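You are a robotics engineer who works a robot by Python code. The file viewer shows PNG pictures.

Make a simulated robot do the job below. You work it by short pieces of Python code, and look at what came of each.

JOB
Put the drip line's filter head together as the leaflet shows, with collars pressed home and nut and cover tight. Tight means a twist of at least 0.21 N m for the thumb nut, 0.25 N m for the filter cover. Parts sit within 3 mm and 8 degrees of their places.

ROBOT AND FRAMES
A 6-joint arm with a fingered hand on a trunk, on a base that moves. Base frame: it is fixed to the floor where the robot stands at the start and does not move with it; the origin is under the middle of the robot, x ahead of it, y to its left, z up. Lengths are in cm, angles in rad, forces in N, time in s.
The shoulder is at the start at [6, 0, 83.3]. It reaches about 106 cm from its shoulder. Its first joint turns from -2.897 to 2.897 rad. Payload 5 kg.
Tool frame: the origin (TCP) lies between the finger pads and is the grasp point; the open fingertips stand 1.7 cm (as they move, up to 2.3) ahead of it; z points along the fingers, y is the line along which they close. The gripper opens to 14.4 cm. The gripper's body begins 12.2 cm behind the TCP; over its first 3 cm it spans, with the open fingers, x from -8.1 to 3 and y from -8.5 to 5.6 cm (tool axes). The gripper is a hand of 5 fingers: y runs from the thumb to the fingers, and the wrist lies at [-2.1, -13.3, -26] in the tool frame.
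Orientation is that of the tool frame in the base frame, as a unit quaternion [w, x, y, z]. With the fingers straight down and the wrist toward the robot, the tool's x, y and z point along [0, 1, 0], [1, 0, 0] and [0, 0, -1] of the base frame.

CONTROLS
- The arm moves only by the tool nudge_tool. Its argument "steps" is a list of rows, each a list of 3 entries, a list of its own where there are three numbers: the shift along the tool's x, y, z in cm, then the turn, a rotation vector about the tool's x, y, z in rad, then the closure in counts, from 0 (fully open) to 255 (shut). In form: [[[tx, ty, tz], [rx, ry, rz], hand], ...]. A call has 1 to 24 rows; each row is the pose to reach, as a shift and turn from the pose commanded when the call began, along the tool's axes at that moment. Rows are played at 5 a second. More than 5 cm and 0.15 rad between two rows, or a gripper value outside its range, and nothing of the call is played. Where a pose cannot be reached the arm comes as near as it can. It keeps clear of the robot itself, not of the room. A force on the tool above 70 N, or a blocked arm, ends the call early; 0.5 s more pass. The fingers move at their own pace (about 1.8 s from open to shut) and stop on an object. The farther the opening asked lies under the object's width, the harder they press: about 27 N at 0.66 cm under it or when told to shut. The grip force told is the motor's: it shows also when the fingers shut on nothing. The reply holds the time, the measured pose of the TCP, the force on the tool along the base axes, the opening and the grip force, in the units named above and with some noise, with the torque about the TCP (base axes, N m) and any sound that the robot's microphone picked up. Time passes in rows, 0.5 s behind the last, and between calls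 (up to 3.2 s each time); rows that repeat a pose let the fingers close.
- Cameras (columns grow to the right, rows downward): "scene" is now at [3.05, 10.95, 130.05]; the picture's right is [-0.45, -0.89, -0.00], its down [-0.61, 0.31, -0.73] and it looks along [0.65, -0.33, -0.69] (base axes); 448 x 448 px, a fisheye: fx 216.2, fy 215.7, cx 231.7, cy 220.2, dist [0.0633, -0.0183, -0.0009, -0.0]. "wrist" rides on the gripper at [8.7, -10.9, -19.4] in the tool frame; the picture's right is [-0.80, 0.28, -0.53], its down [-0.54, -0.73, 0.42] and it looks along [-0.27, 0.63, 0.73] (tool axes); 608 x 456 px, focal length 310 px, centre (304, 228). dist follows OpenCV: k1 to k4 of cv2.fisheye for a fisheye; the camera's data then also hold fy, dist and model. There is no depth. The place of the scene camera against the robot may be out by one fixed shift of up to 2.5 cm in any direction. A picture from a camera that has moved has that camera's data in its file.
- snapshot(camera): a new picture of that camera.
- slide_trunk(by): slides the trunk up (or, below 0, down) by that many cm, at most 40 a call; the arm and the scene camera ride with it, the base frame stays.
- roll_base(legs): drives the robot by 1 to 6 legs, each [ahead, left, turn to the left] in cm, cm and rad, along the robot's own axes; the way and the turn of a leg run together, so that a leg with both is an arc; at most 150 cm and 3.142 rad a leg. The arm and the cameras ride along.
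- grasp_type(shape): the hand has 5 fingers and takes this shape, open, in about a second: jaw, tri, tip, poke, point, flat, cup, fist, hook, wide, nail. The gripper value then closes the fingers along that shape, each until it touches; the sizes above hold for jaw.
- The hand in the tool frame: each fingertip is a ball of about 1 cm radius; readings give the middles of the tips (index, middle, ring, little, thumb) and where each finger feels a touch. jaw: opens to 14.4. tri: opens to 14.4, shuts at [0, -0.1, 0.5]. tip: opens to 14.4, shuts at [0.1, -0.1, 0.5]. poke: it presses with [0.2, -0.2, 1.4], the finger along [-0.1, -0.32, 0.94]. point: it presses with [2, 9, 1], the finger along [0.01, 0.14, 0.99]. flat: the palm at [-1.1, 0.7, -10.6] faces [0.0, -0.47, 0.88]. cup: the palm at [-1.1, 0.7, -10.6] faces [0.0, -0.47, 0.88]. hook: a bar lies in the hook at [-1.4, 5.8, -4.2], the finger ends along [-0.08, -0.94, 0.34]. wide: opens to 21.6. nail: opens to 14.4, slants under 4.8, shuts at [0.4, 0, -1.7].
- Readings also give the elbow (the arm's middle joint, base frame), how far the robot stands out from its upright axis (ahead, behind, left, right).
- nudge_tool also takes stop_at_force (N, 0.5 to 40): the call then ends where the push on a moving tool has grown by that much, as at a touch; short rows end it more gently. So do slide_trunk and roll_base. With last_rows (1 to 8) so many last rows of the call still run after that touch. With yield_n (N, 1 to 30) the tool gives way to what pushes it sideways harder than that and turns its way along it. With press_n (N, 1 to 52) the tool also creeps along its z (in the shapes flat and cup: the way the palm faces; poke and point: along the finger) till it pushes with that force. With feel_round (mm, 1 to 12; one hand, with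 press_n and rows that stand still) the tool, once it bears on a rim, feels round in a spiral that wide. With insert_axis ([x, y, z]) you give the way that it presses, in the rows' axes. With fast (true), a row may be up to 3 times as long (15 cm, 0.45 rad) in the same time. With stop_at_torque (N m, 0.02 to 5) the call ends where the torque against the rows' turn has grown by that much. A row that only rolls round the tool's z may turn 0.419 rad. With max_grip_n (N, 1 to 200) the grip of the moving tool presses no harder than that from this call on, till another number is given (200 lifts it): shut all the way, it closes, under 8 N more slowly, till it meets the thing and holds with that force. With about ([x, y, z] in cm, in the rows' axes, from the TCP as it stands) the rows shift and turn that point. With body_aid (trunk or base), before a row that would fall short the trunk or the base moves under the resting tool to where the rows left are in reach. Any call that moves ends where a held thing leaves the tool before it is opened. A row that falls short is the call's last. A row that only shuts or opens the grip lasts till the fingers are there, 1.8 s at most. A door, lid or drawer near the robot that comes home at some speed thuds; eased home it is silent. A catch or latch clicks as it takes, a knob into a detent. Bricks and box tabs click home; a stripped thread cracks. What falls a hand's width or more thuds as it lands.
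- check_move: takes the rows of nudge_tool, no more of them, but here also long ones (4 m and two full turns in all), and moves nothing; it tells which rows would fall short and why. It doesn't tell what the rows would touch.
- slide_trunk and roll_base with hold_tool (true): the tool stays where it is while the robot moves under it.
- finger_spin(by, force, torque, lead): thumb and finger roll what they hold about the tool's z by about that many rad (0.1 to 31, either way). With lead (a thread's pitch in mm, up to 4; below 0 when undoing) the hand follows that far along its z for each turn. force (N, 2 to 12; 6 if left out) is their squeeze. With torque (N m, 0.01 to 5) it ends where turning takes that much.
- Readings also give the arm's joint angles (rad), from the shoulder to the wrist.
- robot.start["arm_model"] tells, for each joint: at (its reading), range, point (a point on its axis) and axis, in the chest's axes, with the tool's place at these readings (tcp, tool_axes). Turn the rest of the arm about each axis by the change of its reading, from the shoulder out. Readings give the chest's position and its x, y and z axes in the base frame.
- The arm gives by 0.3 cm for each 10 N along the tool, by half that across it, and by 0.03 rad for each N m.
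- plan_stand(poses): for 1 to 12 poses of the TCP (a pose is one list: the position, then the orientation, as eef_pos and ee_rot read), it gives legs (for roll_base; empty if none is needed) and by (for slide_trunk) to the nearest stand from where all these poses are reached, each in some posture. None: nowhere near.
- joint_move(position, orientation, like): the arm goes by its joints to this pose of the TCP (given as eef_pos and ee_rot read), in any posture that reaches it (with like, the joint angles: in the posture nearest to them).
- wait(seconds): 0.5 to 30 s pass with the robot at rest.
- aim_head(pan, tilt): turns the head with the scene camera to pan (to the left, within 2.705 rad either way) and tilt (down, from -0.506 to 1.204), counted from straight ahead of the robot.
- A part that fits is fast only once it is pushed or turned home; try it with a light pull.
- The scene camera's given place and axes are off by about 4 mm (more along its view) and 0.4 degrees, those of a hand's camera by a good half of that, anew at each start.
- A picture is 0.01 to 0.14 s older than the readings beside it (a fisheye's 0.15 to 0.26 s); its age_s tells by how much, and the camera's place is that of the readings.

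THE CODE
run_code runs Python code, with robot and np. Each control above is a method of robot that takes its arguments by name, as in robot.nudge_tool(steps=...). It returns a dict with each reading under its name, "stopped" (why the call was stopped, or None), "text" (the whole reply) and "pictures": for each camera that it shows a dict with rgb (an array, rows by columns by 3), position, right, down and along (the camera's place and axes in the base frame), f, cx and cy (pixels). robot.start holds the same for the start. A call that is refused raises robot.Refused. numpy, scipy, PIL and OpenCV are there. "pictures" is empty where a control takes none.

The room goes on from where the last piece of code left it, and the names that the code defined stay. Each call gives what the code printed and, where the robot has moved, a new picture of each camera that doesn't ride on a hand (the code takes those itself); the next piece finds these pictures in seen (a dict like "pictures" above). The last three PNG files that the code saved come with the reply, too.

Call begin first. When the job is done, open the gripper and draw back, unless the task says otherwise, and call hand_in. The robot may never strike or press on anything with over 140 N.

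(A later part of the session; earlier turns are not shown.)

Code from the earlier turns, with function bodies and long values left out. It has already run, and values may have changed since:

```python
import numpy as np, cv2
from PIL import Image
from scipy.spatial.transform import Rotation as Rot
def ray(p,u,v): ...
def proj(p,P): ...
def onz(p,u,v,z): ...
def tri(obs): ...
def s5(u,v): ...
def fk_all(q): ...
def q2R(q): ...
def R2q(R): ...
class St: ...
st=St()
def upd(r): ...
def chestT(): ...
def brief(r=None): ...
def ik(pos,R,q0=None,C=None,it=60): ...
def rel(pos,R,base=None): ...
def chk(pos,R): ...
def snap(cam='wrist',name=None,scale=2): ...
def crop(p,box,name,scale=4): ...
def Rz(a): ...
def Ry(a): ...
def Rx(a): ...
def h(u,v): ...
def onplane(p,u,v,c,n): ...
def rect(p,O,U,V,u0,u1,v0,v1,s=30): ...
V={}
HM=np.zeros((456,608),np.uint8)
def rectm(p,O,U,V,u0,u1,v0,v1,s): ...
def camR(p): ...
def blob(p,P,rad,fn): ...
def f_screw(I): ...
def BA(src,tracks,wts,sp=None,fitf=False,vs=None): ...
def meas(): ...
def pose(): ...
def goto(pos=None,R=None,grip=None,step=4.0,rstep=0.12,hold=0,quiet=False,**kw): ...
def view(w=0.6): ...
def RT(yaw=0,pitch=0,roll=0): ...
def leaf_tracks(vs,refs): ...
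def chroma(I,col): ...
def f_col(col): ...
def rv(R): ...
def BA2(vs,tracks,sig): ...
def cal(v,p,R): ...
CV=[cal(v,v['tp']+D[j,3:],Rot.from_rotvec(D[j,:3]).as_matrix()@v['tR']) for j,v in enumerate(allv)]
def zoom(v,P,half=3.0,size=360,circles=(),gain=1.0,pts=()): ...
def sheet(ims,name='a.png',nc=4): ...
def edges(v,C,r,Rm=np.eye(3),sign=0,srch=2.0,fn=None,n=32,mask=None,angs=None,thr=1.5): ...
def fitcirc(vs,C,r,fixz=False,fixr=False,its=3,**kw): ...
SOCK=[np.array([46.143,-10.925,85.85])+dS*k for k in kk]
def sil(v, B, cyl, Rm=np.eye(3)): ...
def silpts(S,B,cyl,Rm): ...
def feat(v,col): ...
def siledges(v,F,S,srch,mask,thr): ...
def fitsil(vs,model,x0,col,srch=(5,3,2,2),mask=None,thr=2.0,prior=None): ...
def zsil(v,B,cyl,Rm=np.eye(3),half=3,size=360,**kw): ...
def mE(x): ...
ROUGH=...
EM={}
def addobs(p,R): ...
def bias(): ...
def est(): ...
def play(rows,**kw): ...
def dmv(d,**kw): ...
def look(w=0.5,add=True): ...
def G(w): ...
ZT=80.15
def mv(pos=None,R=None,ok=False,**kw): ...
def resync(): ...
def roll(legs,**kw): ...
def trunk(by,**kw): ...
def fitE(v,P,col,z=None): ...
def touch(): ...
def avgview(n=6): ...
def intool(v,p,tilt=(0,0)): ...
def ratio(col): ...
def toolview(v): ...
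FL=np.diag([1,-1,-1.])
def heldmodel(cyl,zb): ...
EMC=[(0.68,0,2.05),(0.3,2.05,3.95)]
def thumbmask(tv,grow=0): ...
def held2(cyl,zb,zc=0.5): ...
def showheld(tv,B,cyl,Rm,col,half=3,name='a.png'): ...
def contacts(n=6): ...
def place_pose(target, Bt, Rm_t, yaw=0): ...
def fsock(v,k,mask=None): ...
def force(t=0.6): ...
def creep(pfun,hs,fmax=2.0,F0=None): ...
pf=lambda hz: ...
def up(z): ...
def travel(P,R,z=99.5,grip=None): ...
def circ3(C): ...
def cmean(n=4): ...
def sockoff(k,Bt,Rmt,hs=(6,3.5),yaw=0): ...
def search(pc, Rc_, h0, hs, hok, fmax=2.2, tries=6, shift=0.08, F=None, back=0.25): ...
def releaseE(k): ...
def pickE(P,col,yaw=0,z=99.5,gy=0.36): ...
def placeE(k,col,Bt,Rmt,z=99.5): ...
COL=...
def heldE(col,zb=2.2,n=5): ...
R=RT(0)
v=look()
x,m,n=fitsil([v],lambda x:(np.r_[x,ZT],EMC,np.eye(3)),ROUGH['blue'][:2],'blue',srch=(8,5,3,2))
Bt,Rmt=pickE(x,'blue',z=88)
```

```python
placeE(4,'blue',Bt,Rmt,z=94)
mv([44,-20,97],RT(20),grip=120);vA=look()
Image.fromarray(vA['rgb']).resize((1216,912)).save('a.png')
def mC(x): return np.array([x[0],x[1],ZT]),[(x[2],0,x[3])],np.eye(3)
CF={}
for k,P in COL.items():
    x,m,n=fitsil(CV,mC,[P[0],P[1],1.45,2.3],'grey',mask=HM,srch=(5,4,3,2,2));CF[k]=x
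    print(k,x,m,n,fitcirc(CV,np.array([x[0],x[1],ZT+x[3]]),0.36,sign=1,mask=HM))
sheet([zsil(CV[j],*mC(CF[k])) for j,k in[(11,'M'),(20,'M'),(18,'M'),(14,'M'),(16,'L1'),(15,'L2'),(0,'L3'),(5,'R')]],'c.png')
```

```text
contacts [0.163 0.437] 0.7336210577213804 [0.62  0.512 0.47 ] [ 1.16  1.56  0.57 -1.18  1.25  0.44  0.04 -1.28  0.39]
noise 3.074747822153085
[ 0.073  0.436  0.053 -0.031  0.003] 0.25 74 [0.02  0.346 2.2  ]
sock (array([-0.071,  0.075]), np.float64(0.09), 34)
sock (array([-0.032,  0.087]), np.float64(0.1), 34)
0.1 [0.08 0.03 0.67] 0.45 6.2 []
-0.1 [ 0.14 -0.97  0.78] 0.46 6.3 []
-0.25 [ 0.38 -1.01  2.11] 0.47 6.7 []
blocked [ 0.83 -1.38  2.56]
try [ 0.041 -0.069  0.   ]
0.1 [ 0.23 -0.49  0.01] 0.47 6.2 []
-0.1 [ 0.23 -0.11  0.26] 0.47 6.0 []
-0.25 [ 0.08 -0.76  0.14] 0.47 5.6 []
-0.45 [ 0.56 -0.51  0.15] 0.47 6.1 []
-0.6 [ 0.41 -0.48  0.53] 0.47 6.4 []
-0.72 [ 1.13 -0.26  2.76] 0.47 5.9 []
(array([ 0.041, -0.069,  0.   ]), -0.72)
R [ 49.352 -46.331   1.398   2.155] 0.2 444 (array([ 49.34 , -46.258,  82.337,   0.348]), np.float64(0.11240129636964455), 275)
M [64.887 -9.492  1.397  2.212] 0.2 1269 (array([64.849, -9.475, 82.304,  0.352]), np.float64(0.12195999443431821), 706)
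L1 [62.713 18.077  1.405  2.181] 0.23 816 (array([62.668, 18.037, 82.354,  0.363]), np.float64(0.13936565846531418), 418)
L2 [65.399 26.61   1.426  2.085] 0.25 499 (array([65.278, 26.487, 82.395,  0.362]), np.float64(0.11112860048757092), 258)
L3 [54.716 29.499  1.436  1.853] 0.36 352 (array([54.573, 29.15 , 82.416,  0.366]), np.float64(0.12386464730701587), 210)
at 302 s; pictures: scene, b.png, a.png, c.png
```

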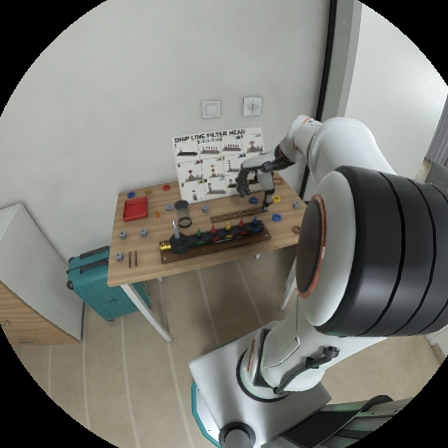

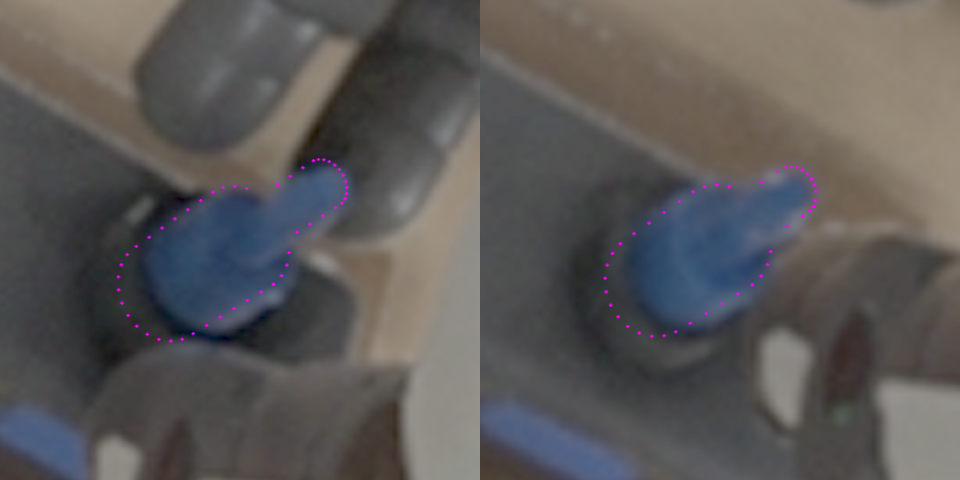

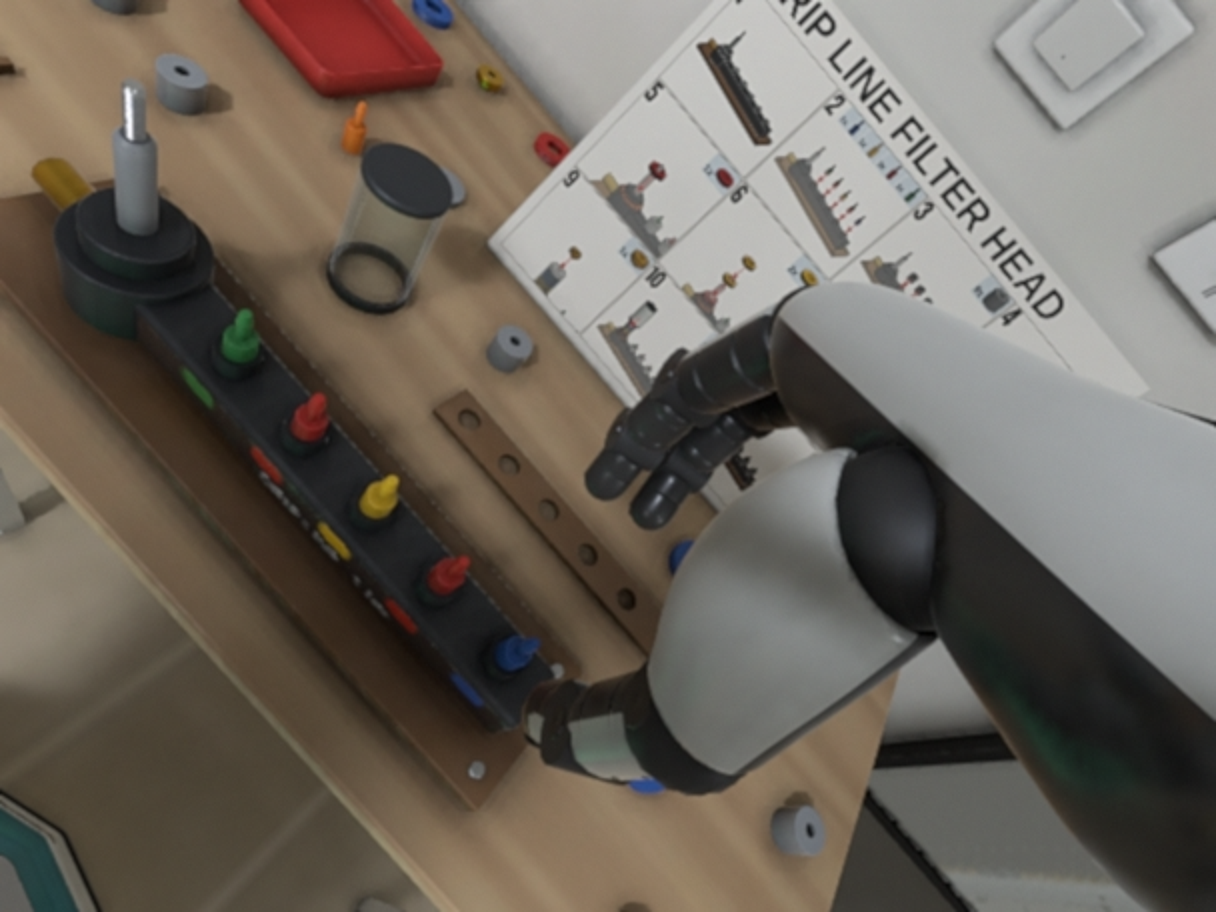

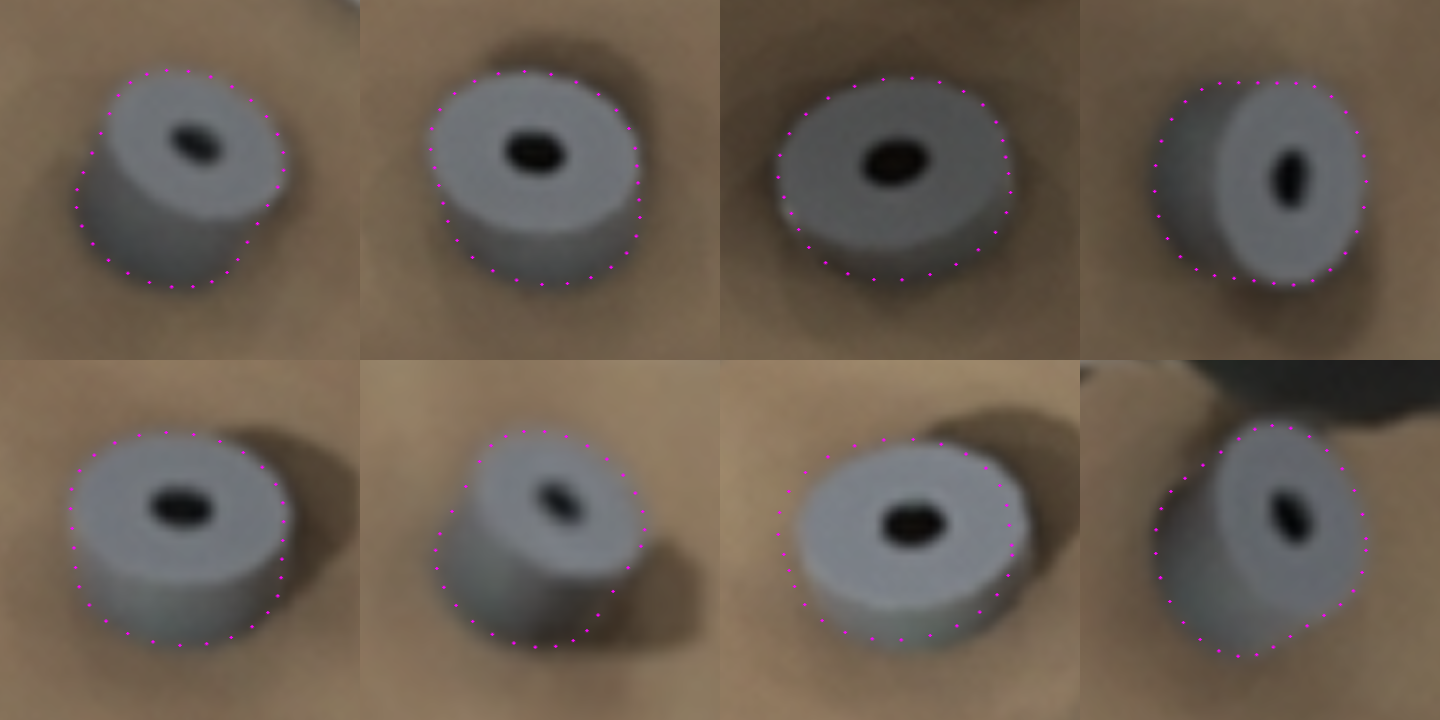

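```python
HC=2.22;CC=[(1.4,0,HC)]
def fitC(v,P):
    x,m,n=fitsil([v],lambda x:(np.r_[x,ZT],CC,np.eye(3)),np.array(P[:2]),'grey')
    y,m2,n2=fitcirc([v],np.r_[x,ZT+HC],0.37,fixz=True,sign=1,srch=3)
    print('sil',x,m,n,'hole',y,m2);return y[:2]
def heldC(zb=2.0,n=4):
    T,C=cmean(n);c,r_=circ3(C);print('contacts',c,r_,C[:,2],T[[0,1,4]].ravel())
    tv=toolview(avgview(3));tv['tips']=T;tv['mask']=thumbmask(tv,2)
    y,m2,n2=fitcirc([tv],np.r_[c,zb-HC],0.37,fixz=True,sign=1,srch=3);print('hole',y,m2,n2)
    sheet([zsil(tv,np.r_[c,zb],CC,FL,size=600,gain=2,circles=[(np.r_[c,zb-HC],1.4),(np.r_[c,zb-HC],0.37)])],'a.png',1)
    return c,y[:2],tv
def pickC(P,yaw=0,z=99.5,gy=0.18,gf=12):
    R=RT(yaw);P=np.array([P[0],P[1],ZT])
    travel(P-gy*R[:,1]+[0,0,8],R,z,grip=G(4.6))
    for hz in(5,2.0):
        mv(P-gy*R[:,1]+[0,0,hz],R,step=1.5,grip=G(4.3));v0=look();x=fitC(v0,P)
        if np.linalg.norm(x-P[:2])>0.8: raise RuntimeError('fit off')
        P[:2]=x
    mv(P-gy*R[:,1]+[0,0,2.0],R,hold=1);v0=look();P[:2]=fitC(v0,P);b0=v0['R'].T@(P-v0['p']);print('before',b0,st.r['mean force'])
    play([[[0,0,0],[0,0,0],255]]*2,max_grip_n=6)
    play([[[0,0,0],[0,0,0],255]]*2,max_grip_n=gf)
    mv(est()[0]+[0,0,3],step=1)
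    return heldC()
c,y,tv=pickC([49.34,-46.28],z=95)
```

```text
sil [ 49.396 -46.451] 0.36 69 hole [ 49.368 -46.429  82.37    0.4  ] 0.08732658564572802
sil [ 49.353 -46.406] 0.27 76 hole [ 49.355 -46.383  82.37    0.401] 0.07308004785372452
sil [ 49.329 -46.403] 0.23 75 hole [ 49.335 -46.378  82.37    0.406] 0.07800871937578338
before [-0.014  0.153  1.987] [-0.03, 0.09, 0.24]
contacts [-0.108 -0.002] 1.4284708050980521 [0.527 0.505 0.395] [ 1.21  1.7   0.62 -1.31  1.75  0.57  0.02 -2.2   0.46]
noise 1.4318966661062356
hole [ 0.063 -0.017 -0.22   0.404] 0.08868963696130293 34
at 315 s; pictures: scene, a.png
```

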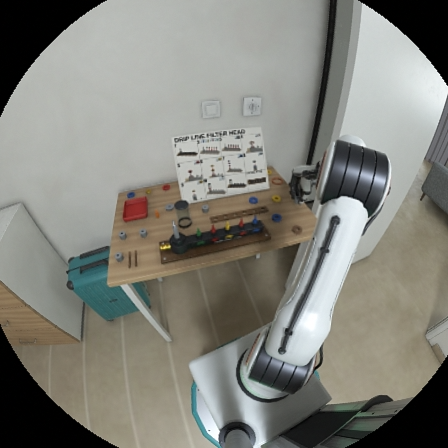

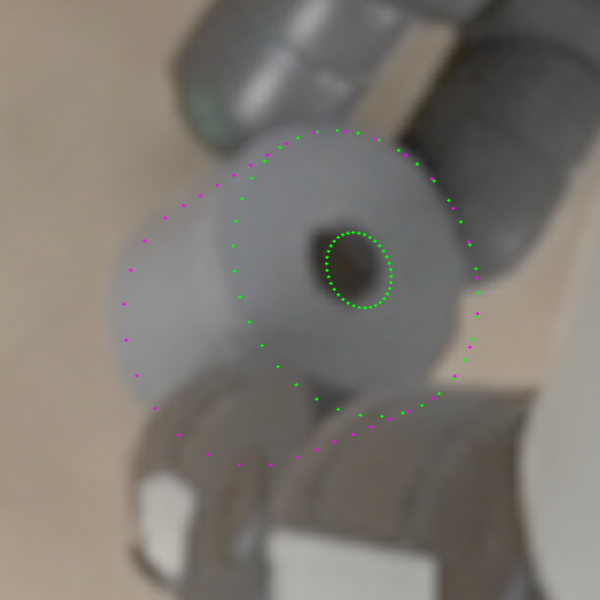

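```python
def heldC(zb=2.0):
    tv=toolview(avgview(3));tv['mask']=thumbmask(tv,2)
    y,m2,n2=fitcirc([tv],np.r_[0,0.08,zb-HC],0.4,fixz=True,sign=1,srch=4);top=y[:3]
    def md(x):
        Rm=Rot.from_rotvec([x[0],x[1],0]).as_matrix()@FL;return top-Rm[:,2]*HC,CC,Rm
    x,m,n=fitsil([tv],md,[0,0],'grey',prior=[20,20],srch=(2,2),thr=2.5);B,_,Rm=md(x)
    print('hole',y,round(m2,2),'tilt',x,m,n,'base',B)
    sheet([zsil(tv,B,CC,Rm,size=600,gain=2,circles=[(top,1.4,Rm),(top,0.4,Rm)])],'a.png',1)
    return B,Rm
Bt,Rmt=heldC()
def tipE(v,k,col):
    # nozzle tip offset of the seated emitter k, as seen
    x,m,n=fitsil([v],lambda x:(np.r_[SOCK[k][:2]+x,SOCK[k][2]-1.0],[(0.7,1.0,2.05),(0.3,2.05,3.95)],np.eye(3)),[0,0],col,srch=(3,2,2),mask=thumbmask(toolview(v),2));return x,m,n
ECOL=['green','red','yellow','red','blue']
k=4
travel(*place_pose(SOCK[k]+[0,0,8],Bt,Rmt),96)
ims=[]
for hz in(9,7):
    mv(*place_pose(SOCK[k]+[0,0,hz],Bt,Rmt));v=look();print([tipE(v,j,ECOL[j]) for j in(k-1,k)],bias())
    ims.append(zsil(v,SOCK[k]-[0,0,1],EMC,half=5,size=600,gain=1.8))
sheet(ims,'b.png',2)
```

```text
noise 2.7114784083731522
hole [ 0.064 -0.015 -0.22   0.404] 0.09 tilt [ 0.006 -0.   ] 0.17 50 base [ 0.063 -0.029  2.   ]
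[(array([-0.045,  0.004]), 0.4, 70), (array([-0.058, -0.012]), 0.27, 72)] [ 0.011  0.015 -0.128  0.001  0.003  0.002]
[(array([-0.077,  0.011]), 0.49, 72), (array([-0.115, -0.016]), 0.26, 74)] [ 0.005  0.011 -0.133  0.001  0.003  0.002]
at 322 s; pictures: scene, a.png, b.png
```

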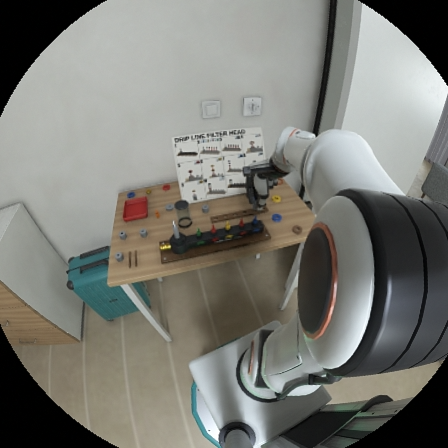

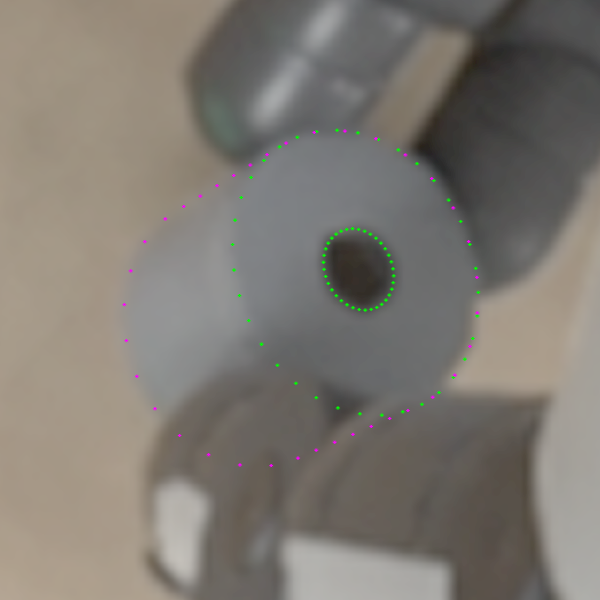

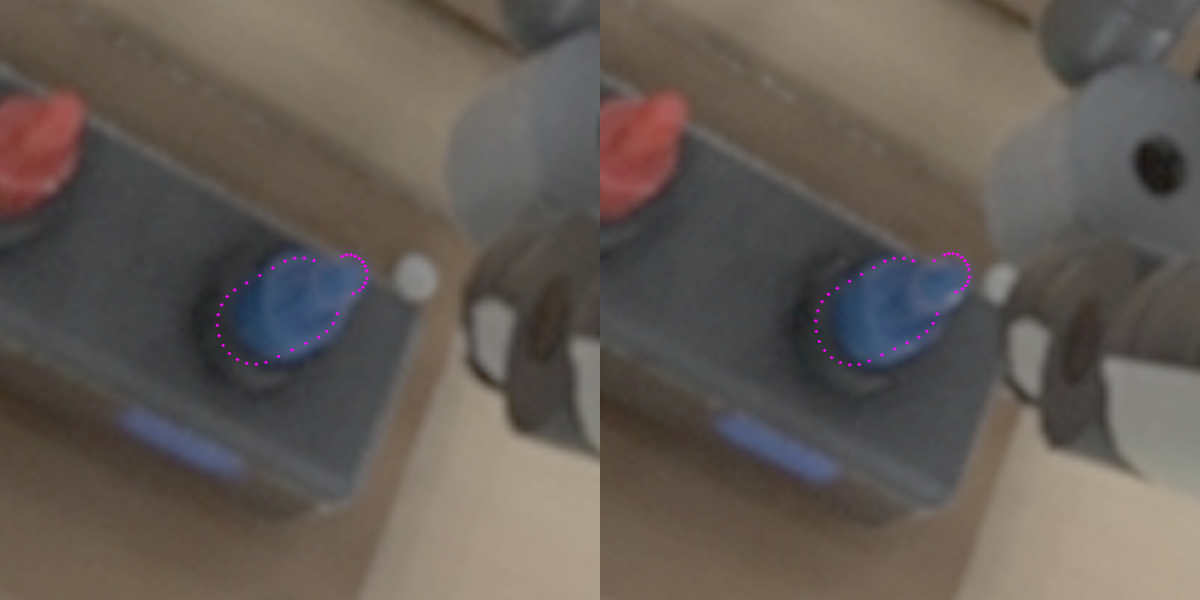

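```python
off=np.array([-0.05,0,0])
pc,Rc_=place_pose(SOCK[k]+off,Bt,Rmt)
mv(pc+[0,0,3.3],Rc_,step=1)
print(creep(lambda hz:(pc+[0,0,hz],Rc_),[2.6,2.0,1.5,1.1,0.9,0.7,0.5,0.3,0.1,-0.05,-0.2,-0.35,-0.5,-0.65,-0.8,-0.95],fmax=3))
v=look();print(st.r['text'])
sheet([zsil(v,v['p']+v['R']@Bt,CC,half=4,size=600,gain=1.8)],'b.png',1)
```

```text
2.6 [-0.18  0.12 -0.07] 1.8 12.0 []
2.0 [-0.25  0.18  0.13] 1.8 12.1 []
1.5 [ 0.24 -0.14  0.16] 1.8 12.1 []
1.1 [ 0.42  0.37 -0.07] 1.8 12.2 []
0.9 [ 0.05  0.09 -0.26] 1.8 11.7 []
0.7 [-0.03  0.15  0.01] 1.8 12.2 []
0.5 [ 0.09  0.41 -0.16] 1.84 12.2 []
0.3 [ 0.27 -0.43 -0.15] 1.84 12.6 []
0.1 [ 0.18  0.16 -0.09] 1.84 11.7 []
-0.05 [-0.23 -0.21  2.43] 1.87 12.0 []
-0.2 [0.02 0.23 4.4 ] 1.87 11.6 []
(-0.2, array([0.02, 0.23, 4.4 ]))
time: 333.2
eef_pos: [44.36, -21.12, 87.88]
ee_rot: [0.004, 0.765, 0.644, 0.001]
ft_force: [-0.3, 0.2, 5.0]
mean force: [-0.55, 0.44, 5.17]
ft_torque: [-0.04, 0.0, 0.0]
gripper_width: 1.87
grasp_force: 12.2
shape: tri
fingertips: [[1.17, 1.67, 0.55], [-1.16, 1.62, 0.49], [-3.53, -0.65, -9.31], [-5.3, -0.73, -10.1], [0.12, -2.26, 0.35]]
touch: [[0.84, 1.18, 0.51], [-0.59, 1.13, 0.75], -, -, [0.06, -1.39, 0.47]]
joint angles: [0.6, -0.124, 0.0, 2.217, 0.4, 0.585, -0.991]
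elbow: [-0.23, 0.06, 130.65]
trunk travel left (down, up): [-36.2, 22.8]
robot x, y, heading: [-5.81, 0.3, 0.0]
stands out: [57.5, 31.9, 31.9, 31.9]
chest position: [-5.85, 0.09, 95.09]
chest axes: [[1.0, 0.0, -0.0002], [0.0, 1.0, 0.0], [0.0002, 0.0, 1.0]]
head pan, tilt: [-0.471, 0.756]
at 333 s; pictures: scene, b.png
```

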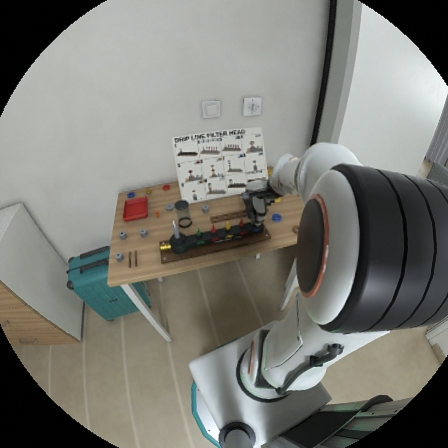

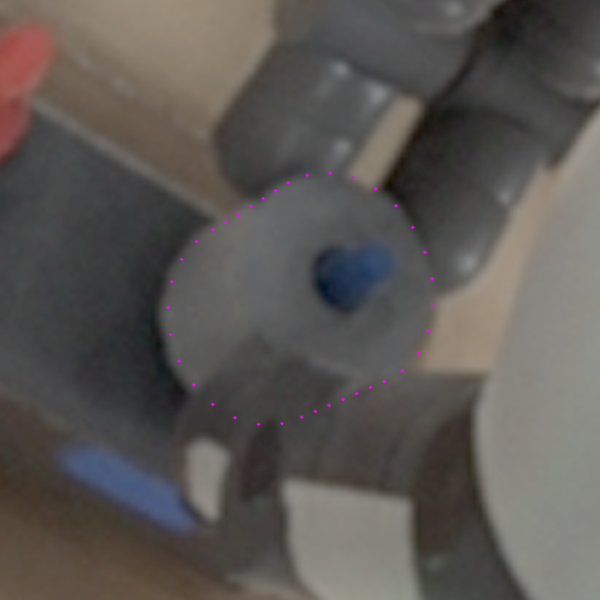

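```python
def zcreep(dzs,fmax,hold=2):
    for dz in dzs:
        r=dmv([0,0,dz],quiet=True,hold=hold,step=0.4);F=np.array(r['mean force']) if 'mean force' in r else np.array(r['ft_force'])
        print(round(est()[0][2],2),r['eef_pos'],F,r['gripper_width'],r['grasp_force'],[l for l in r['text'].split('\n') if any(s in l for s in('sound','click','heard','micro'))],r['stopped'])
        if np.linalg.norm(F)>fmax or r['stopped']: return F
    return F
play([[[0,0,0],[0,0,0],255]]*2,max_grip_n=24)
zcreep([-0.15]*6,18)
v=look();print(st.r['text'])
sheet([zsil(v,v['p']+v['R']@Bt,CC,half=4,size=600,gain=1.8)],'b.png',1)
```

```text
87.48 [44.36, -21.04, 87.5] [-0.06 -0.18 -0.03] 1.92 24.1 [] None
87.34 [44.18, -21.18, 87.45] [ 0.61 -0.24 -0.21] 1.92 24.0 [] None
87.2 [44.25, -21.27, 87.15] [ 0.21 -0.06  0.  ] 1.92 23.1 [] None
87.05 [44.41, -21.27, 87.07] [-0.04  0.02 -0.02] 1.92 24.5 [] None
86.9 [44.4, -21.14, 87.0] [-0.18  0.07  2.33] 1.92 24.4 [] None
86.75 [44.38, -21.12, 87.01] [0.23 0.13 5.07] 1.94 23.9 ['heard: snap'] None
time: 338.6
eef_pos: [44.38, -21.12, 87.01]
ee_rot: [0.004, 0.765, 0.644, 0.002]
ft_force: [1.1, 0.5, 5.7]
mean force: [0.6, 0.52, 5.87]
ft_torque: [0.01, -0.03, -0.01]
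gripper_width: 1.94
grasp_force: 23.8
shape: tri
fingertips: [[1.17, 1.67, 0.55], [-1.31, 1.62, 0.5], [-3.53, -0.65, -9.31], [-5.3, -0.73, -10.1], [-0.01, -2.15, 0.46]]
touch: [[0.88, 1.26, 0.52], [-0.7, 1.2, 0.57], -, -, [-0.08, -1.26, 0.36]]
joint angles: [0.602, -0.112, 0.0, 2.227, 0.431, 0.562, -1.014]
elbow: [0.34, -0.2, 131.08]
trunk travel left (down, up): [-36.2, 22.8]
robot x, y, heading: [-5.8, 0.3, 0.0]
stands out: [57.5, 31.9, 31.9, 31.9]
chest position: [-5.84, 0.09, 95.09]
chest axes: [[1.0, 0.0, -0.0002], [0.0, 1.0, 0.0], [0.0002, 0.0, 1.0]]
head pan, tilt: [-0.471, 0.756]
at 339 s; pictures: scene, b.png
```

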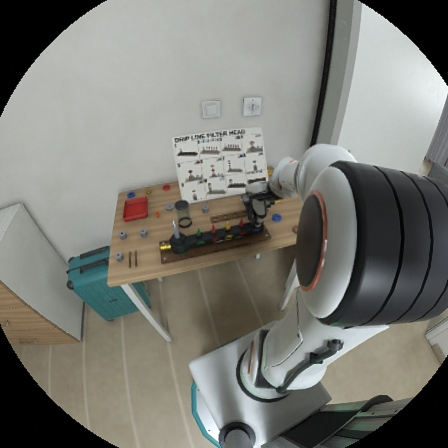

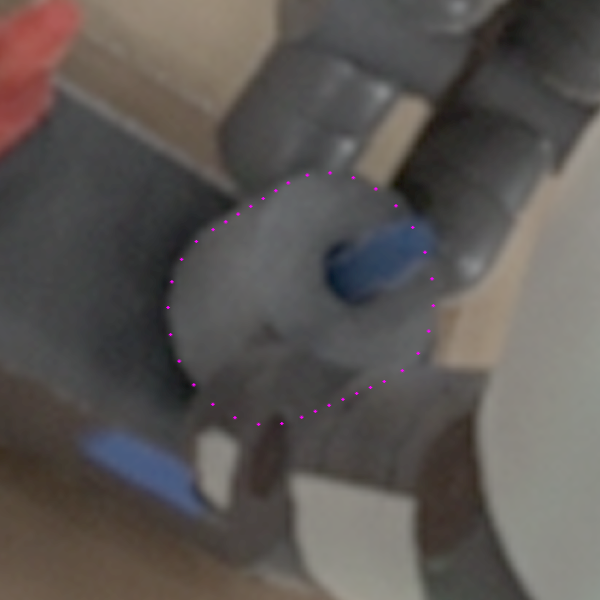

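```python
zcreep([-0.12]*4,14)
zb=est()[0][2]
print('back');
for i in range(7):
    F=zcreep([0.12],30)
    if F[2]<-2.0: break
```

```text
86.63 [44.4, -21.12, 87.0] [-1.45  1.19  7.26] 1.95 23.8 [] None
86.51 [44.41, -21.12, 86.98] [-2.07  1.29  9.89] 1.95 23.7 [] None
86.39 [44.4, -21.12, 86.97] [-0.8   1.16 11.1 ] 1.95 24.0 [] None
86.27 [44.42, -21.12, 86.95] [-2.7   1.79 13.47] 1.97 24.4 [] None
back
86.39 [44.42, -21.12, 86.96] [-2.97  2.03 12.49] 1.97 24.2 [] None
86.51 [44.39, -21.14, 86.98] [-1.03  0.57  9.92] 1.92 24.0 [] None
86.63 [44.39, -21.14, 86.99] [-1.55  0.68  7.99] 1.95 24.4 [] None
86.75 [44.39, -21.14, 87.0] [-1.64  0.73  6.05] 1.94 23.7 [] None
86.87 [44.37, -21.12, 87.05] [-0.12 -0.05  3.9 ] 1.89 24.2 [] None
87.0 [44.23, -21.11, 87.18] [-0.62  0.02  1.66] 1.86 24.2 [] None
87.13 [44.23, -21.12, 87.2] [-1.09 -0.44 -0.34] 1.81 23.3 [] None
at 346 s; pictures: scene
```

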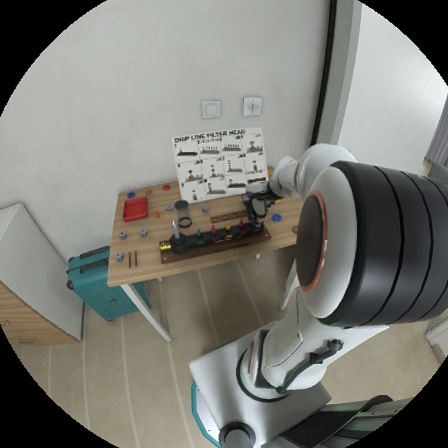

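```python
for i in range(3):
    F=zcreep([0.1],30)
    if F[2]<-2.0: break
zcreep([-0.1]*(i+1)+[-0.15],8)
play([[[0,0,0],[0,0,0],G(4.2)]]*2);v1=look()
mv(est()[0]+[0,0,5],step=1.5);v2=look()
for v in(v1,v2): print(fitsil([v],lambda x:(np.r_[SOCK[k][:2],x[0]],CC,np.eye(3)),[84.85],lambda I:I.mean(2),mask=thumbmask(toolview(v),2)))
sheet([zsil(v,SOCK[k]-[0,0,1],CC,half=4,size=600,gain=1.8) for v in(v1,v2)],'b.png',2)
```

```text
87.23 [44.22, -21.12, 87.22] [ 1.54 -1.23 -3.72] 1.8 24.0 [] None
87.13 [44.23, -21.12, 87.21] [-1.2  -0.2  -2.49] 1.8 23.7 [] None
86.98 [44.22, -21.13, 87.19] [ 0.72 -0.87  1.15] 1.8 24.2 [] None
(array([85.082]), 0.53, 61)
(array([85.093]), 0.48, 55)
at 353 s; pictures: scene, b.png
```

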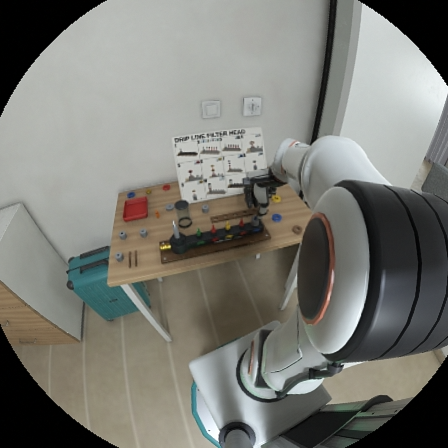

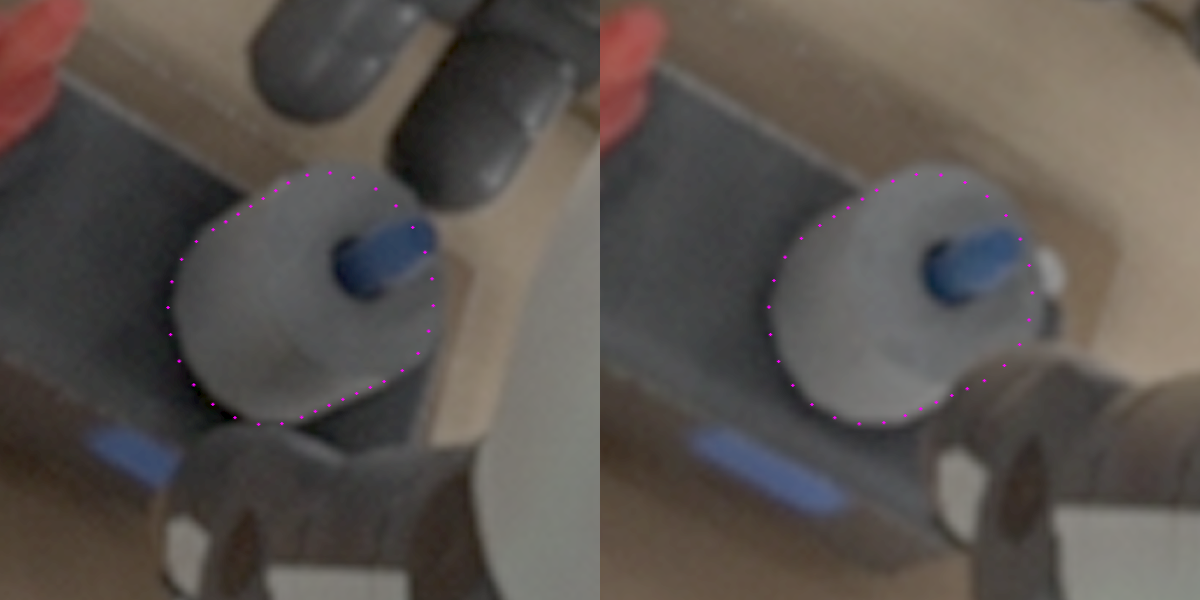

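```python
def heard(r=None): return [l for l in (r or st.r)['text'].split('\n') if any(s in l for s in('heard','felt','feel','sank','went','press'))]
def placeC(k,z=99.5):
    Bt,Rmt=heldC()
    travel(*place_pose(SOCK[k]+[0,0,9],Bt,Rmt),z)
    Bt,Rmt=heldC();o=[]
    for hz in(8.5,7):
        mv(*place_pose(SOCK[k]+[0,0,hz],Bt,Rmt));v=look();t=tipE(v,k,ECOL[k]);print(t);o.append(t[0])
    off=np.r_[np.mean(o,0)*0.6,0];assert np.linalg.norm(off)<0.25
    pc,Rc_=place_pose(SOCK[k]+off,Bt,Rmt)
    mv(pc+[0,0,3.3],Rc_,step=1)
    hz,F=creep(lambda hz:(pc+[0,0,hz],Rc_),[2.6,1.8,1.1,0.85,0.6,0.35,0.1,-0.08,-0.3,-0.5,-0.65],fmax=2.5)
    if hz is not None and hz>0.2: raise RuntimeError('blocked high')
    r=play([[[0,0,0],[0,0,0],255]]*10,press_n=14,feel_round=2.5,stop_at_force=None) if False else play([[[0,0,0],[0,0,0],255]]*10,press_n=14,feel_round=2.5)
    print(r['eef_pos'],r.get('mean force'),r['stopped'],heard(r))
def pulltest():
    for i in range(12):
        F=zcreep([0.12 if i else 0.2],40)
        if F[2]<-2.2: break
    else: raise RuntimeError('not held')
    zcreep([-0.25],8)
def releaseC(k):
    play([[[0,0,0],[0,0,0],G(4.2)]]*2)
    mv(est()[0]+[0,0,5],step=1.5);v2=look()
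    print(fitcirc([v2],np.r_[SOCK[k][:2],87.3],1.4,fixr=True,fixz=True,sign=-1,mask=thumbmask(toolview(v2),2)))
    sheet([zsil(v2,SOCK[k]-[0,0,0.8],CC,half=4,size=600,gain=1.8)],'b.png',1)
pickC([64.86,-9.48],z=95,gf=24)
placeC(3,z=95)
```

```text
sil [64.798 -9.405] 0.35 60 hole [64.777 -9.406 82.37   0.412] 0.056657774505975214
sil [64.923 -9.462] 0.26 66 hole [64.869 -9.455 82.37   0.416] 0.04417882957854824
sil [64.929 -9.439] 0.37 68 hole [64.876 -9.425 82.37   0.416] 0.05605538832977507
before [0.041 0.187 1.981] [-0.15, 0.14, 0.0]
noise 1.5177511096492196
hole [-0.003  0.04  -0.22   0.413] 0.07 tilt [-0.014  0.023] 0.33 43 base [0.049 0.07  1.999]
noise 1.0859771743696496
hole [-0.006  0.039 -0.22   0.41 ] 0.09 tilt [-0.017  0.023] 0.31 44 base [0.046 0.077 1.999]
noise 1.1056783928126732
hole [-0.053  0.076 -0.22   0.415] 0.04 tilt [0.027 0.009] 0.38 45 base [-0.032  0.016  1.999]
(array([-0.081, -0.013]), 0.37, 76)
(array([-0.091,  0.055]), 0.34, 76)
2.6 [-0.25 -0.22 -0.04] 1.82 16.3 []
1.8 [-0.36 -0.09 -0.01] 1.82 16.6 []
1.1 [-0.12  0.11 -1.  ] 1.82 16.1 []
0.85 [-0.12 -0.41 -0.4 ] 1.82 16.5 []
0.6 [ 0.03 -0.22 -0.74] 1.82 16.5 []
0.35 [ 0.03  0.28 -0.64] 1.81 17.3 []
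0.1 [ 0.13  0.55 -0.36] 1.81 17.0 []
-0.08 [ 0.04 -0.12 -0.48] 1.81 16.8 []
-0.3 [ 1.08 -0.58 -0.3 ] 1.82 16.6 []
-0.5 [ 1.2  -1.01 -0.57] 1.81 21.8 []
-0.65 [-0.31 -0.05 -0.35] 1.84 21.2 []
[45.29, -15.92, 87.13] [-0.2, 0.1, 8.01] stopped in row 6: it sank and bears again, or is held from two sides; the commanded pose is now the measured one ['the tool went since the first touch: [0.14, -0.08, 0.0]', 'heard: snap', 'stopped in row 6: it sank and bears again, or is held from two sides; the commanded pose is now the measured one']
at 384 s; pictures: scene, a.png
```

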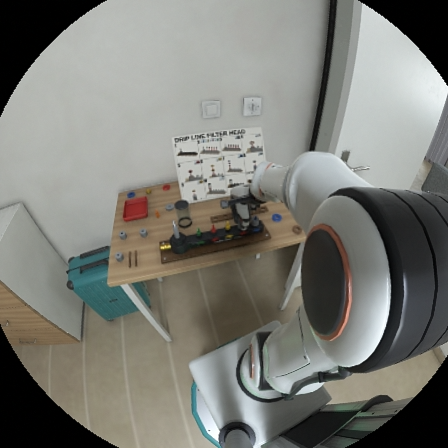

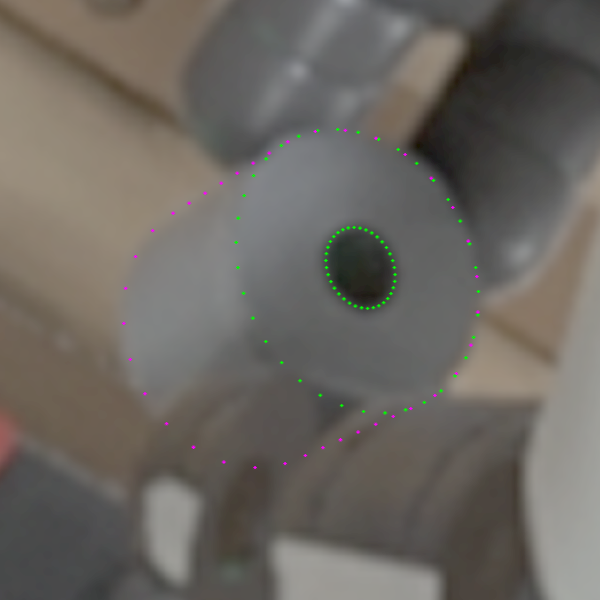

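```python
def finishC(k):
    zcreep([-0.15]*7,12)
    pulltest();releaseC(k)
finishC(3)
pickC([62.68,18.05],z=99.5,gf=16)
```

```text
86.98 [45.29, -15.92, 87.12] [-1.59  0.66  4.93] 1.96 24.5 [] None
86.83 [45.3, -15.94, 87.13] [-2.24  0.9   7.66] 1.86 24.1 [] None
86.68 [45.31, -15.95, 87.12] [-2.6   1.92 11.59] 1.84 23.9 [] None
86.88 [45.31, -15.94, 87.14] [-2.83  0.82  8.5 ] 1.84 24.3 [] None
87.0 [45.3, -15.94, 87.15] [-2.02  1.07  6.13] 1.8 23.8 [] None
87.12 [45.29, -15.95, 87.17] [-1.7   0.59  4.52] 1.79 23.8 [] None
87.24 [45.28, -15.95, 87.18] [-1.22 -0.24  2.07] 1.78 24.2 [] None
87.01 [45.25, -16.02, 87.01] [-0.99 -0.57 -0.79] 1.79 24.1 [] None
87.13 [45.25, -16.02, 87.03] [-1.29 -0.83 -4.05] 1.79 23.9 [] None
86.88 [45.26, -16.03, 87.0] [-2.42  0.11 -0.35] 1.79 23.5 [] None
(array([ 45.264, -15.962,  87.3  ,   1.4  ]), np.float64(0.11300843500302343), 25)
sil [62.657 18.043] 0.45 68 hole [62.646 18.046 82.37   0.42 ] 0.10467654661302575
sil [62.692 18.078] 0.36 57 hole [62.653 18.071 82.37   0.42 ] 0.10222448864971873
sil [62.696 18.105] 0.43 58 hole [62.658 18.096 82.37   0.417] 0.09512217226333186
before [0.022 0.175 1.995] [-0.24, -0.18, 0.15]
noise 3.0050051590016333
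hole [ 0.044  0.171 -0.22   0.416] 0.14 tilt [-0.005  0.018] 0.22 36 base [0.084 0.181 2.   ]
at 409 s; pictures: scene, b.png, a.png
```

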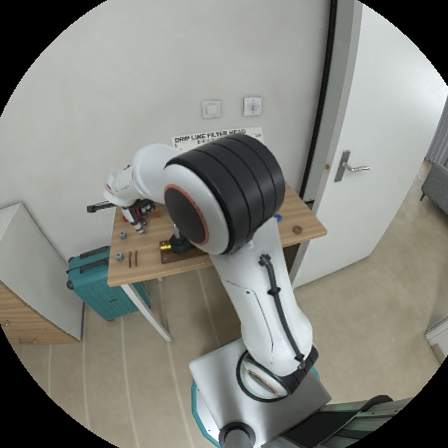

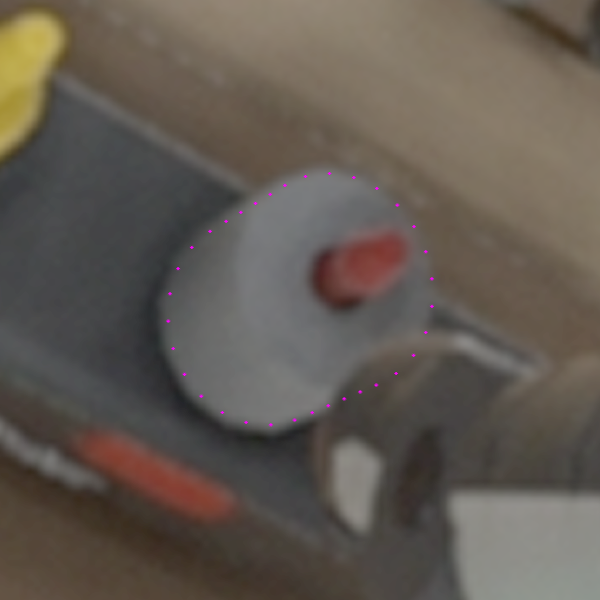

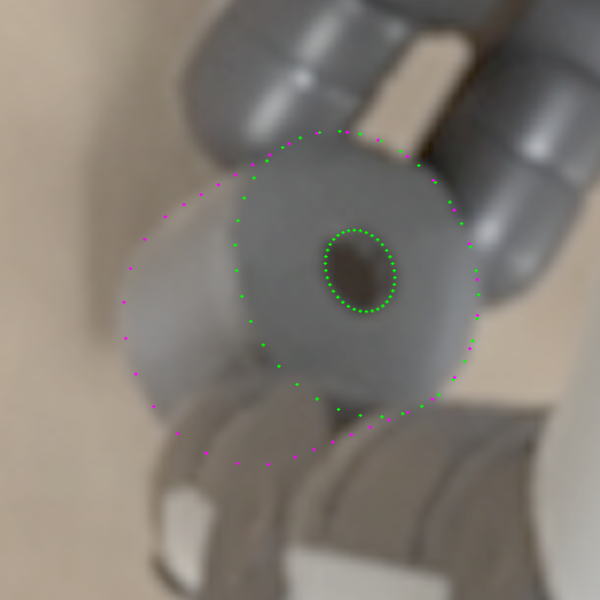

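```python
placeC(2)
assert any('snap' in l for l in heard())
finishC(2)
pickC([65.3,26.5],z=99.5,gf=16)
```

```text
noise 2.6826673540228536
hole [ 0.03   0.163 -0.22   0.414] 0.11 tilt [-0.008  0.017] 0.23 34 base [0.068 0.181 2.   ]
noise 1.4179145129362487
hole [ 0.01   0.16  -0.22   0.412] 0.08 tilt [ 0.039 -0.002] 0.4 41 base [0.006 0.073 1.998]
(array([0.033, 0.001]), 0.22, 75)
(array([-0.003,  0.037]), 0.31, 76)
2.6 [ 0.05 -0.21 -0.31] 1.76 16.3 []
1.8 [ 0.08 -0.16 -0.25] 1.77 15.7 []
1.1 [-0.16 -0.28  0.41] 1.77 15.9 []
0.85 [-0.07 -0.04 -0.28] 1.77 15.8 []
0.6 [-0.36 -0.36 -0.05] 1.77 15.9 []
0.35 [-0.15 -0.31 -0.22] 1.82 16.7 []
0.1 [-0.03 -0.41 -0.04] 1.81 16.1 []
-0.08 [-0.04  0.11  2.95] 1.81 15.8 []
[46.01, -10.86, 87.03] [-1.22, 0.7, 5.77] stopped in row 10: it sank and bears again, or is held from two sides; the commanded pose is now the measured one ['the tool went since the first touch: [-0.02, -0.08, -0.82]', 'heard: snap', 'stopped in row 10: it sank and bears again, or is held from two sides; the commanded pose is now the measured one']
86.88 [46.05, -10.85, 87.03] [-3.88  1.52  5.48] 1.89 16.4 [] None
86.73 [46.05, -10.84, 87.0] [-3.45  0.88  8.38] 1.88 16.2 [] None
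86.58 [46.18, -10.95, 87.03] [-5.14  1.94 11.66] 1.9 16.1 [] None
86.78 [46.16, -10.96, 87.06] [-2.48  2.6   7.61] 1.9 16.2 [] None
86.9 [46.15, -10.95, 87.07] [-2.47  0.76  5.27] 1.88 16.1 [] None
87.02 [46.17, -11.0, 86.99] [-1.11  2.2   3.09] 1.87 16.1 [] None
87.0 [46.17, -10.98, 87.0] [-0.91  0.24  1.22] 1.87 16.1 [] None
87.07 [46.17, -10.98, 87.02] [-0.98 -0.46 -0.46] 1.87 16.6 [] None
87.19 [46.17, -11.0, 87.03] [-1.62  1.99 -2.92] 1.87 15.9 [] None
86.94 [46.17, -11.0, 87.0] [-1.86  1.91  1.54] 1.87 15.9 [] None
(array([ 46.113, -10.913,  87.3  ,   1.4  ]), np.float64(0.1453424775865135), 24)
sil [65.374 26.663] 0.39 71 hole [65.385 26.676 82.37   0.41 ] 0.1067962998848348
sil [65.485 26.557] 0.23 52 hole [65.441 26.566 82.37   0.42 ] 0.07059899669046958
sil [65.463 26.59 ] 0.33 53 hole [65.427 26.592 82.37   0.417] 0.08035408645938191
before [0.019 0.164 1.99 ] [-0.12, -0.02, -0.05]
noise 1.1639140189767863
hole [ 0.001  0.033 -0.22   0.42 ] 0.14 tilt [-0.008  0.006] 0.29 38 base [0.015 0.05  2.   ]
at 453 s; pictures: scene, b.png, a.png
```

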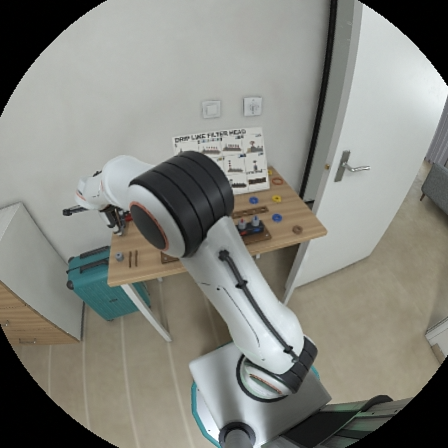

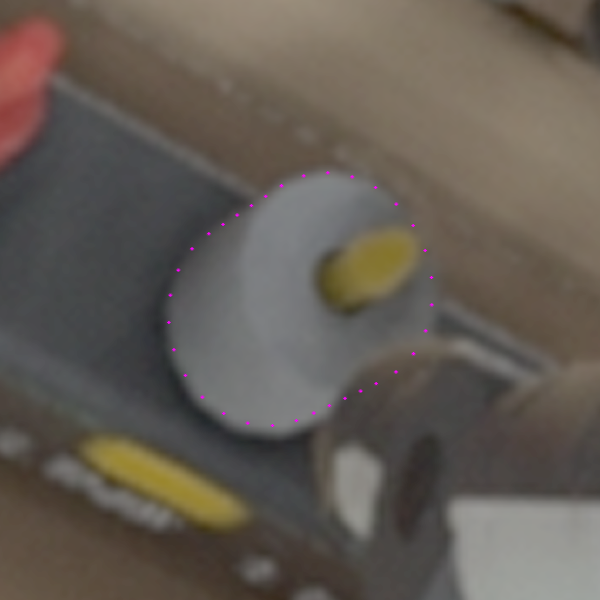

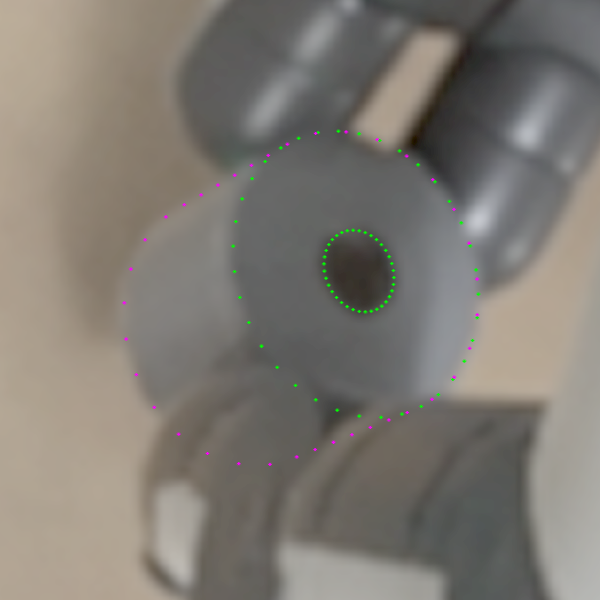

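```python
def placeC(k,z=99.5):
    Bt,Rmt=heldC()
    travel(*place_pose(SOCK[k]+[0,0,9],Bt,Rmt),z)
    B2,R2=heldC();Bt=B2+R2[:,2]*HC-Rmt[:,2]*HC;o=[]
    for hz in(8.5,7):
        mv(*place_pose(SOCK[k]+[0,0,hz],Bt,Rmt));v=look();t=tipE(v,k,ECOL[k]);print(t);o.append(t[0])
    off=np.r_[np.mean(o,0)*0.6,0];assert np.linalg.norm(off)<0.25
    pc,Rc_=place_pose(SOCK[k]+off,Bt,Rmt)
    mv(pc+[0,0,3.3],Rc_,step=1)
    hz,F=creep(lambda hz:(pc+[0,0,hz],Rc_),[2.6,1.8,1.1,0.85,0.6,0.35,0.1,-0.08,-0.3,-0.5,-0.65],fmax=2.5)
    if hz is not None and hz>0.2: raise RuntimeError('blocked high')
    r=play([[[0,0,0],[0,0,0],255]]*10,press_n=14,feel_round=2.5)
    print(r['eef_pos'],r.get('mean force'),heard(r))
placeC(1)
assert any('snap' in l for l in heard())
finishC(1)
pickC([54.65,29.25],z=99.5,gf=16)
```

```text
noise 2.8171237567958998
hole [ 0.054  0.015 -0.22   0.413] 0.15 tilt [-0.012  0.004] 0.25 34 base [0.063 0.041 2.   ]
noise 2.2806517932905086
hole [ 0.041  0.043 -0.22   0.412] 0.07 tilt [ 0.063 -0.034] 0.47 36 base [-0.035 -0.097  1.994]
(array([-0.163,  0.003]), 0.35, 72)
(array([-0.15 ,  0.018]), 0.45, 76)
2.6 [-0.25  0.26 -0.18] 1.63 15.9 []
1.8 [-0.03  0.17 -0.06] 1.63 15.6 []
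1.1 [-0.34 -0.17 -0.23] 1.65 16.4 []
0.85 [ 0.1  -0.21 -0.26] 1.7 15.9 []
0.6 [ 0.31 -0.04 -0.73] 1.7 15.7 []
0.35 [0.07 0.49 0.03] 1.64 16.2 []
0.1 [ 0.15  0.07 -0.13] 1.64 16.2 []
-0.08 [-0.64 -0.08  2.15] 1.66 16.1 []
-0.3 [-0.28  0.45  4.99] 1.68 15.9 []
[47.04, -5.86, 86.94] [-0.99, -0.08, 6.38] ['the tool went since the first touch: [0.1, 0.06, -0.82]', 'heard: snap', 'stopped in row 10: it sank and bears again, or is held from two sides; the commanded pose is now the measured one']
86.79 [47.04, -5.87, 86.92] [-1.19  1.4   5.93] 1.68 15.5 [] None
86.64 [47.04, -5.88, 86.9] [-2.53  0.01  8.37] 1.72 15.4 [] None
86.49 [47.1, -5.85, 86.89] [-3.41  0.19 12.02] 1.68 15.8 [] None
86.69 [47.09, -5.86, 86.92] [-2.14  1.94  9.12] 1.67 16.0 [] None
86.81 [47.09, -5.85, 86.93] [-1.77  0.27  6.79] 1.67 16.8 [] None
86.93 [46.97, -5.93, 86.98] [-0.74  1.79  4.65] 1.66 16.2 [] None
87.05 [46.96, -5.92, 86.99] [-1.25  0.24  2.48] 1.67 15.9 [] None
87.01 [46.96, -5.91, 87.01] [-1.56 -0.34 -0.49] 1.67 16.1 [] None
87.13 [47.09, -5.9, 87.1] [-1.6  -0.83 -4.02] 1.66 16.1 [] None
86.98 [47.09, -5.91, 87.07] [-1.72  0.69 -0.35] 1.66 15.7 [] None
(array([47.076, -5.837, 87.3  ,  1.4  ]), np.float64(0.340219243923497), 28)
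sil [54.689 29.249] 0.29 69 hole [54.67  29.259 82.37   0.412] 0.07318748671192352
sil [54.646 29.362] 0.4 63 hole [54.637 29.358 82.37   0.413] 0.07799676153707585
sil [54.613 29.344] 0.32 61 hole [54.608 29.338 82.37   0.415] 0.049544794384562316
before [-0.023  0.159  2.005] [-0.08, -0.14, -0.03]
noise 1.5514656837114997
hole [ 0.062  0.005 -0.22   0.411] 0.08 tilt [0.009 0.032] 0.29 40 base [ 0.134 -0.016  1.999]
at 498 s; pictures: scene, b.png, a.png
```

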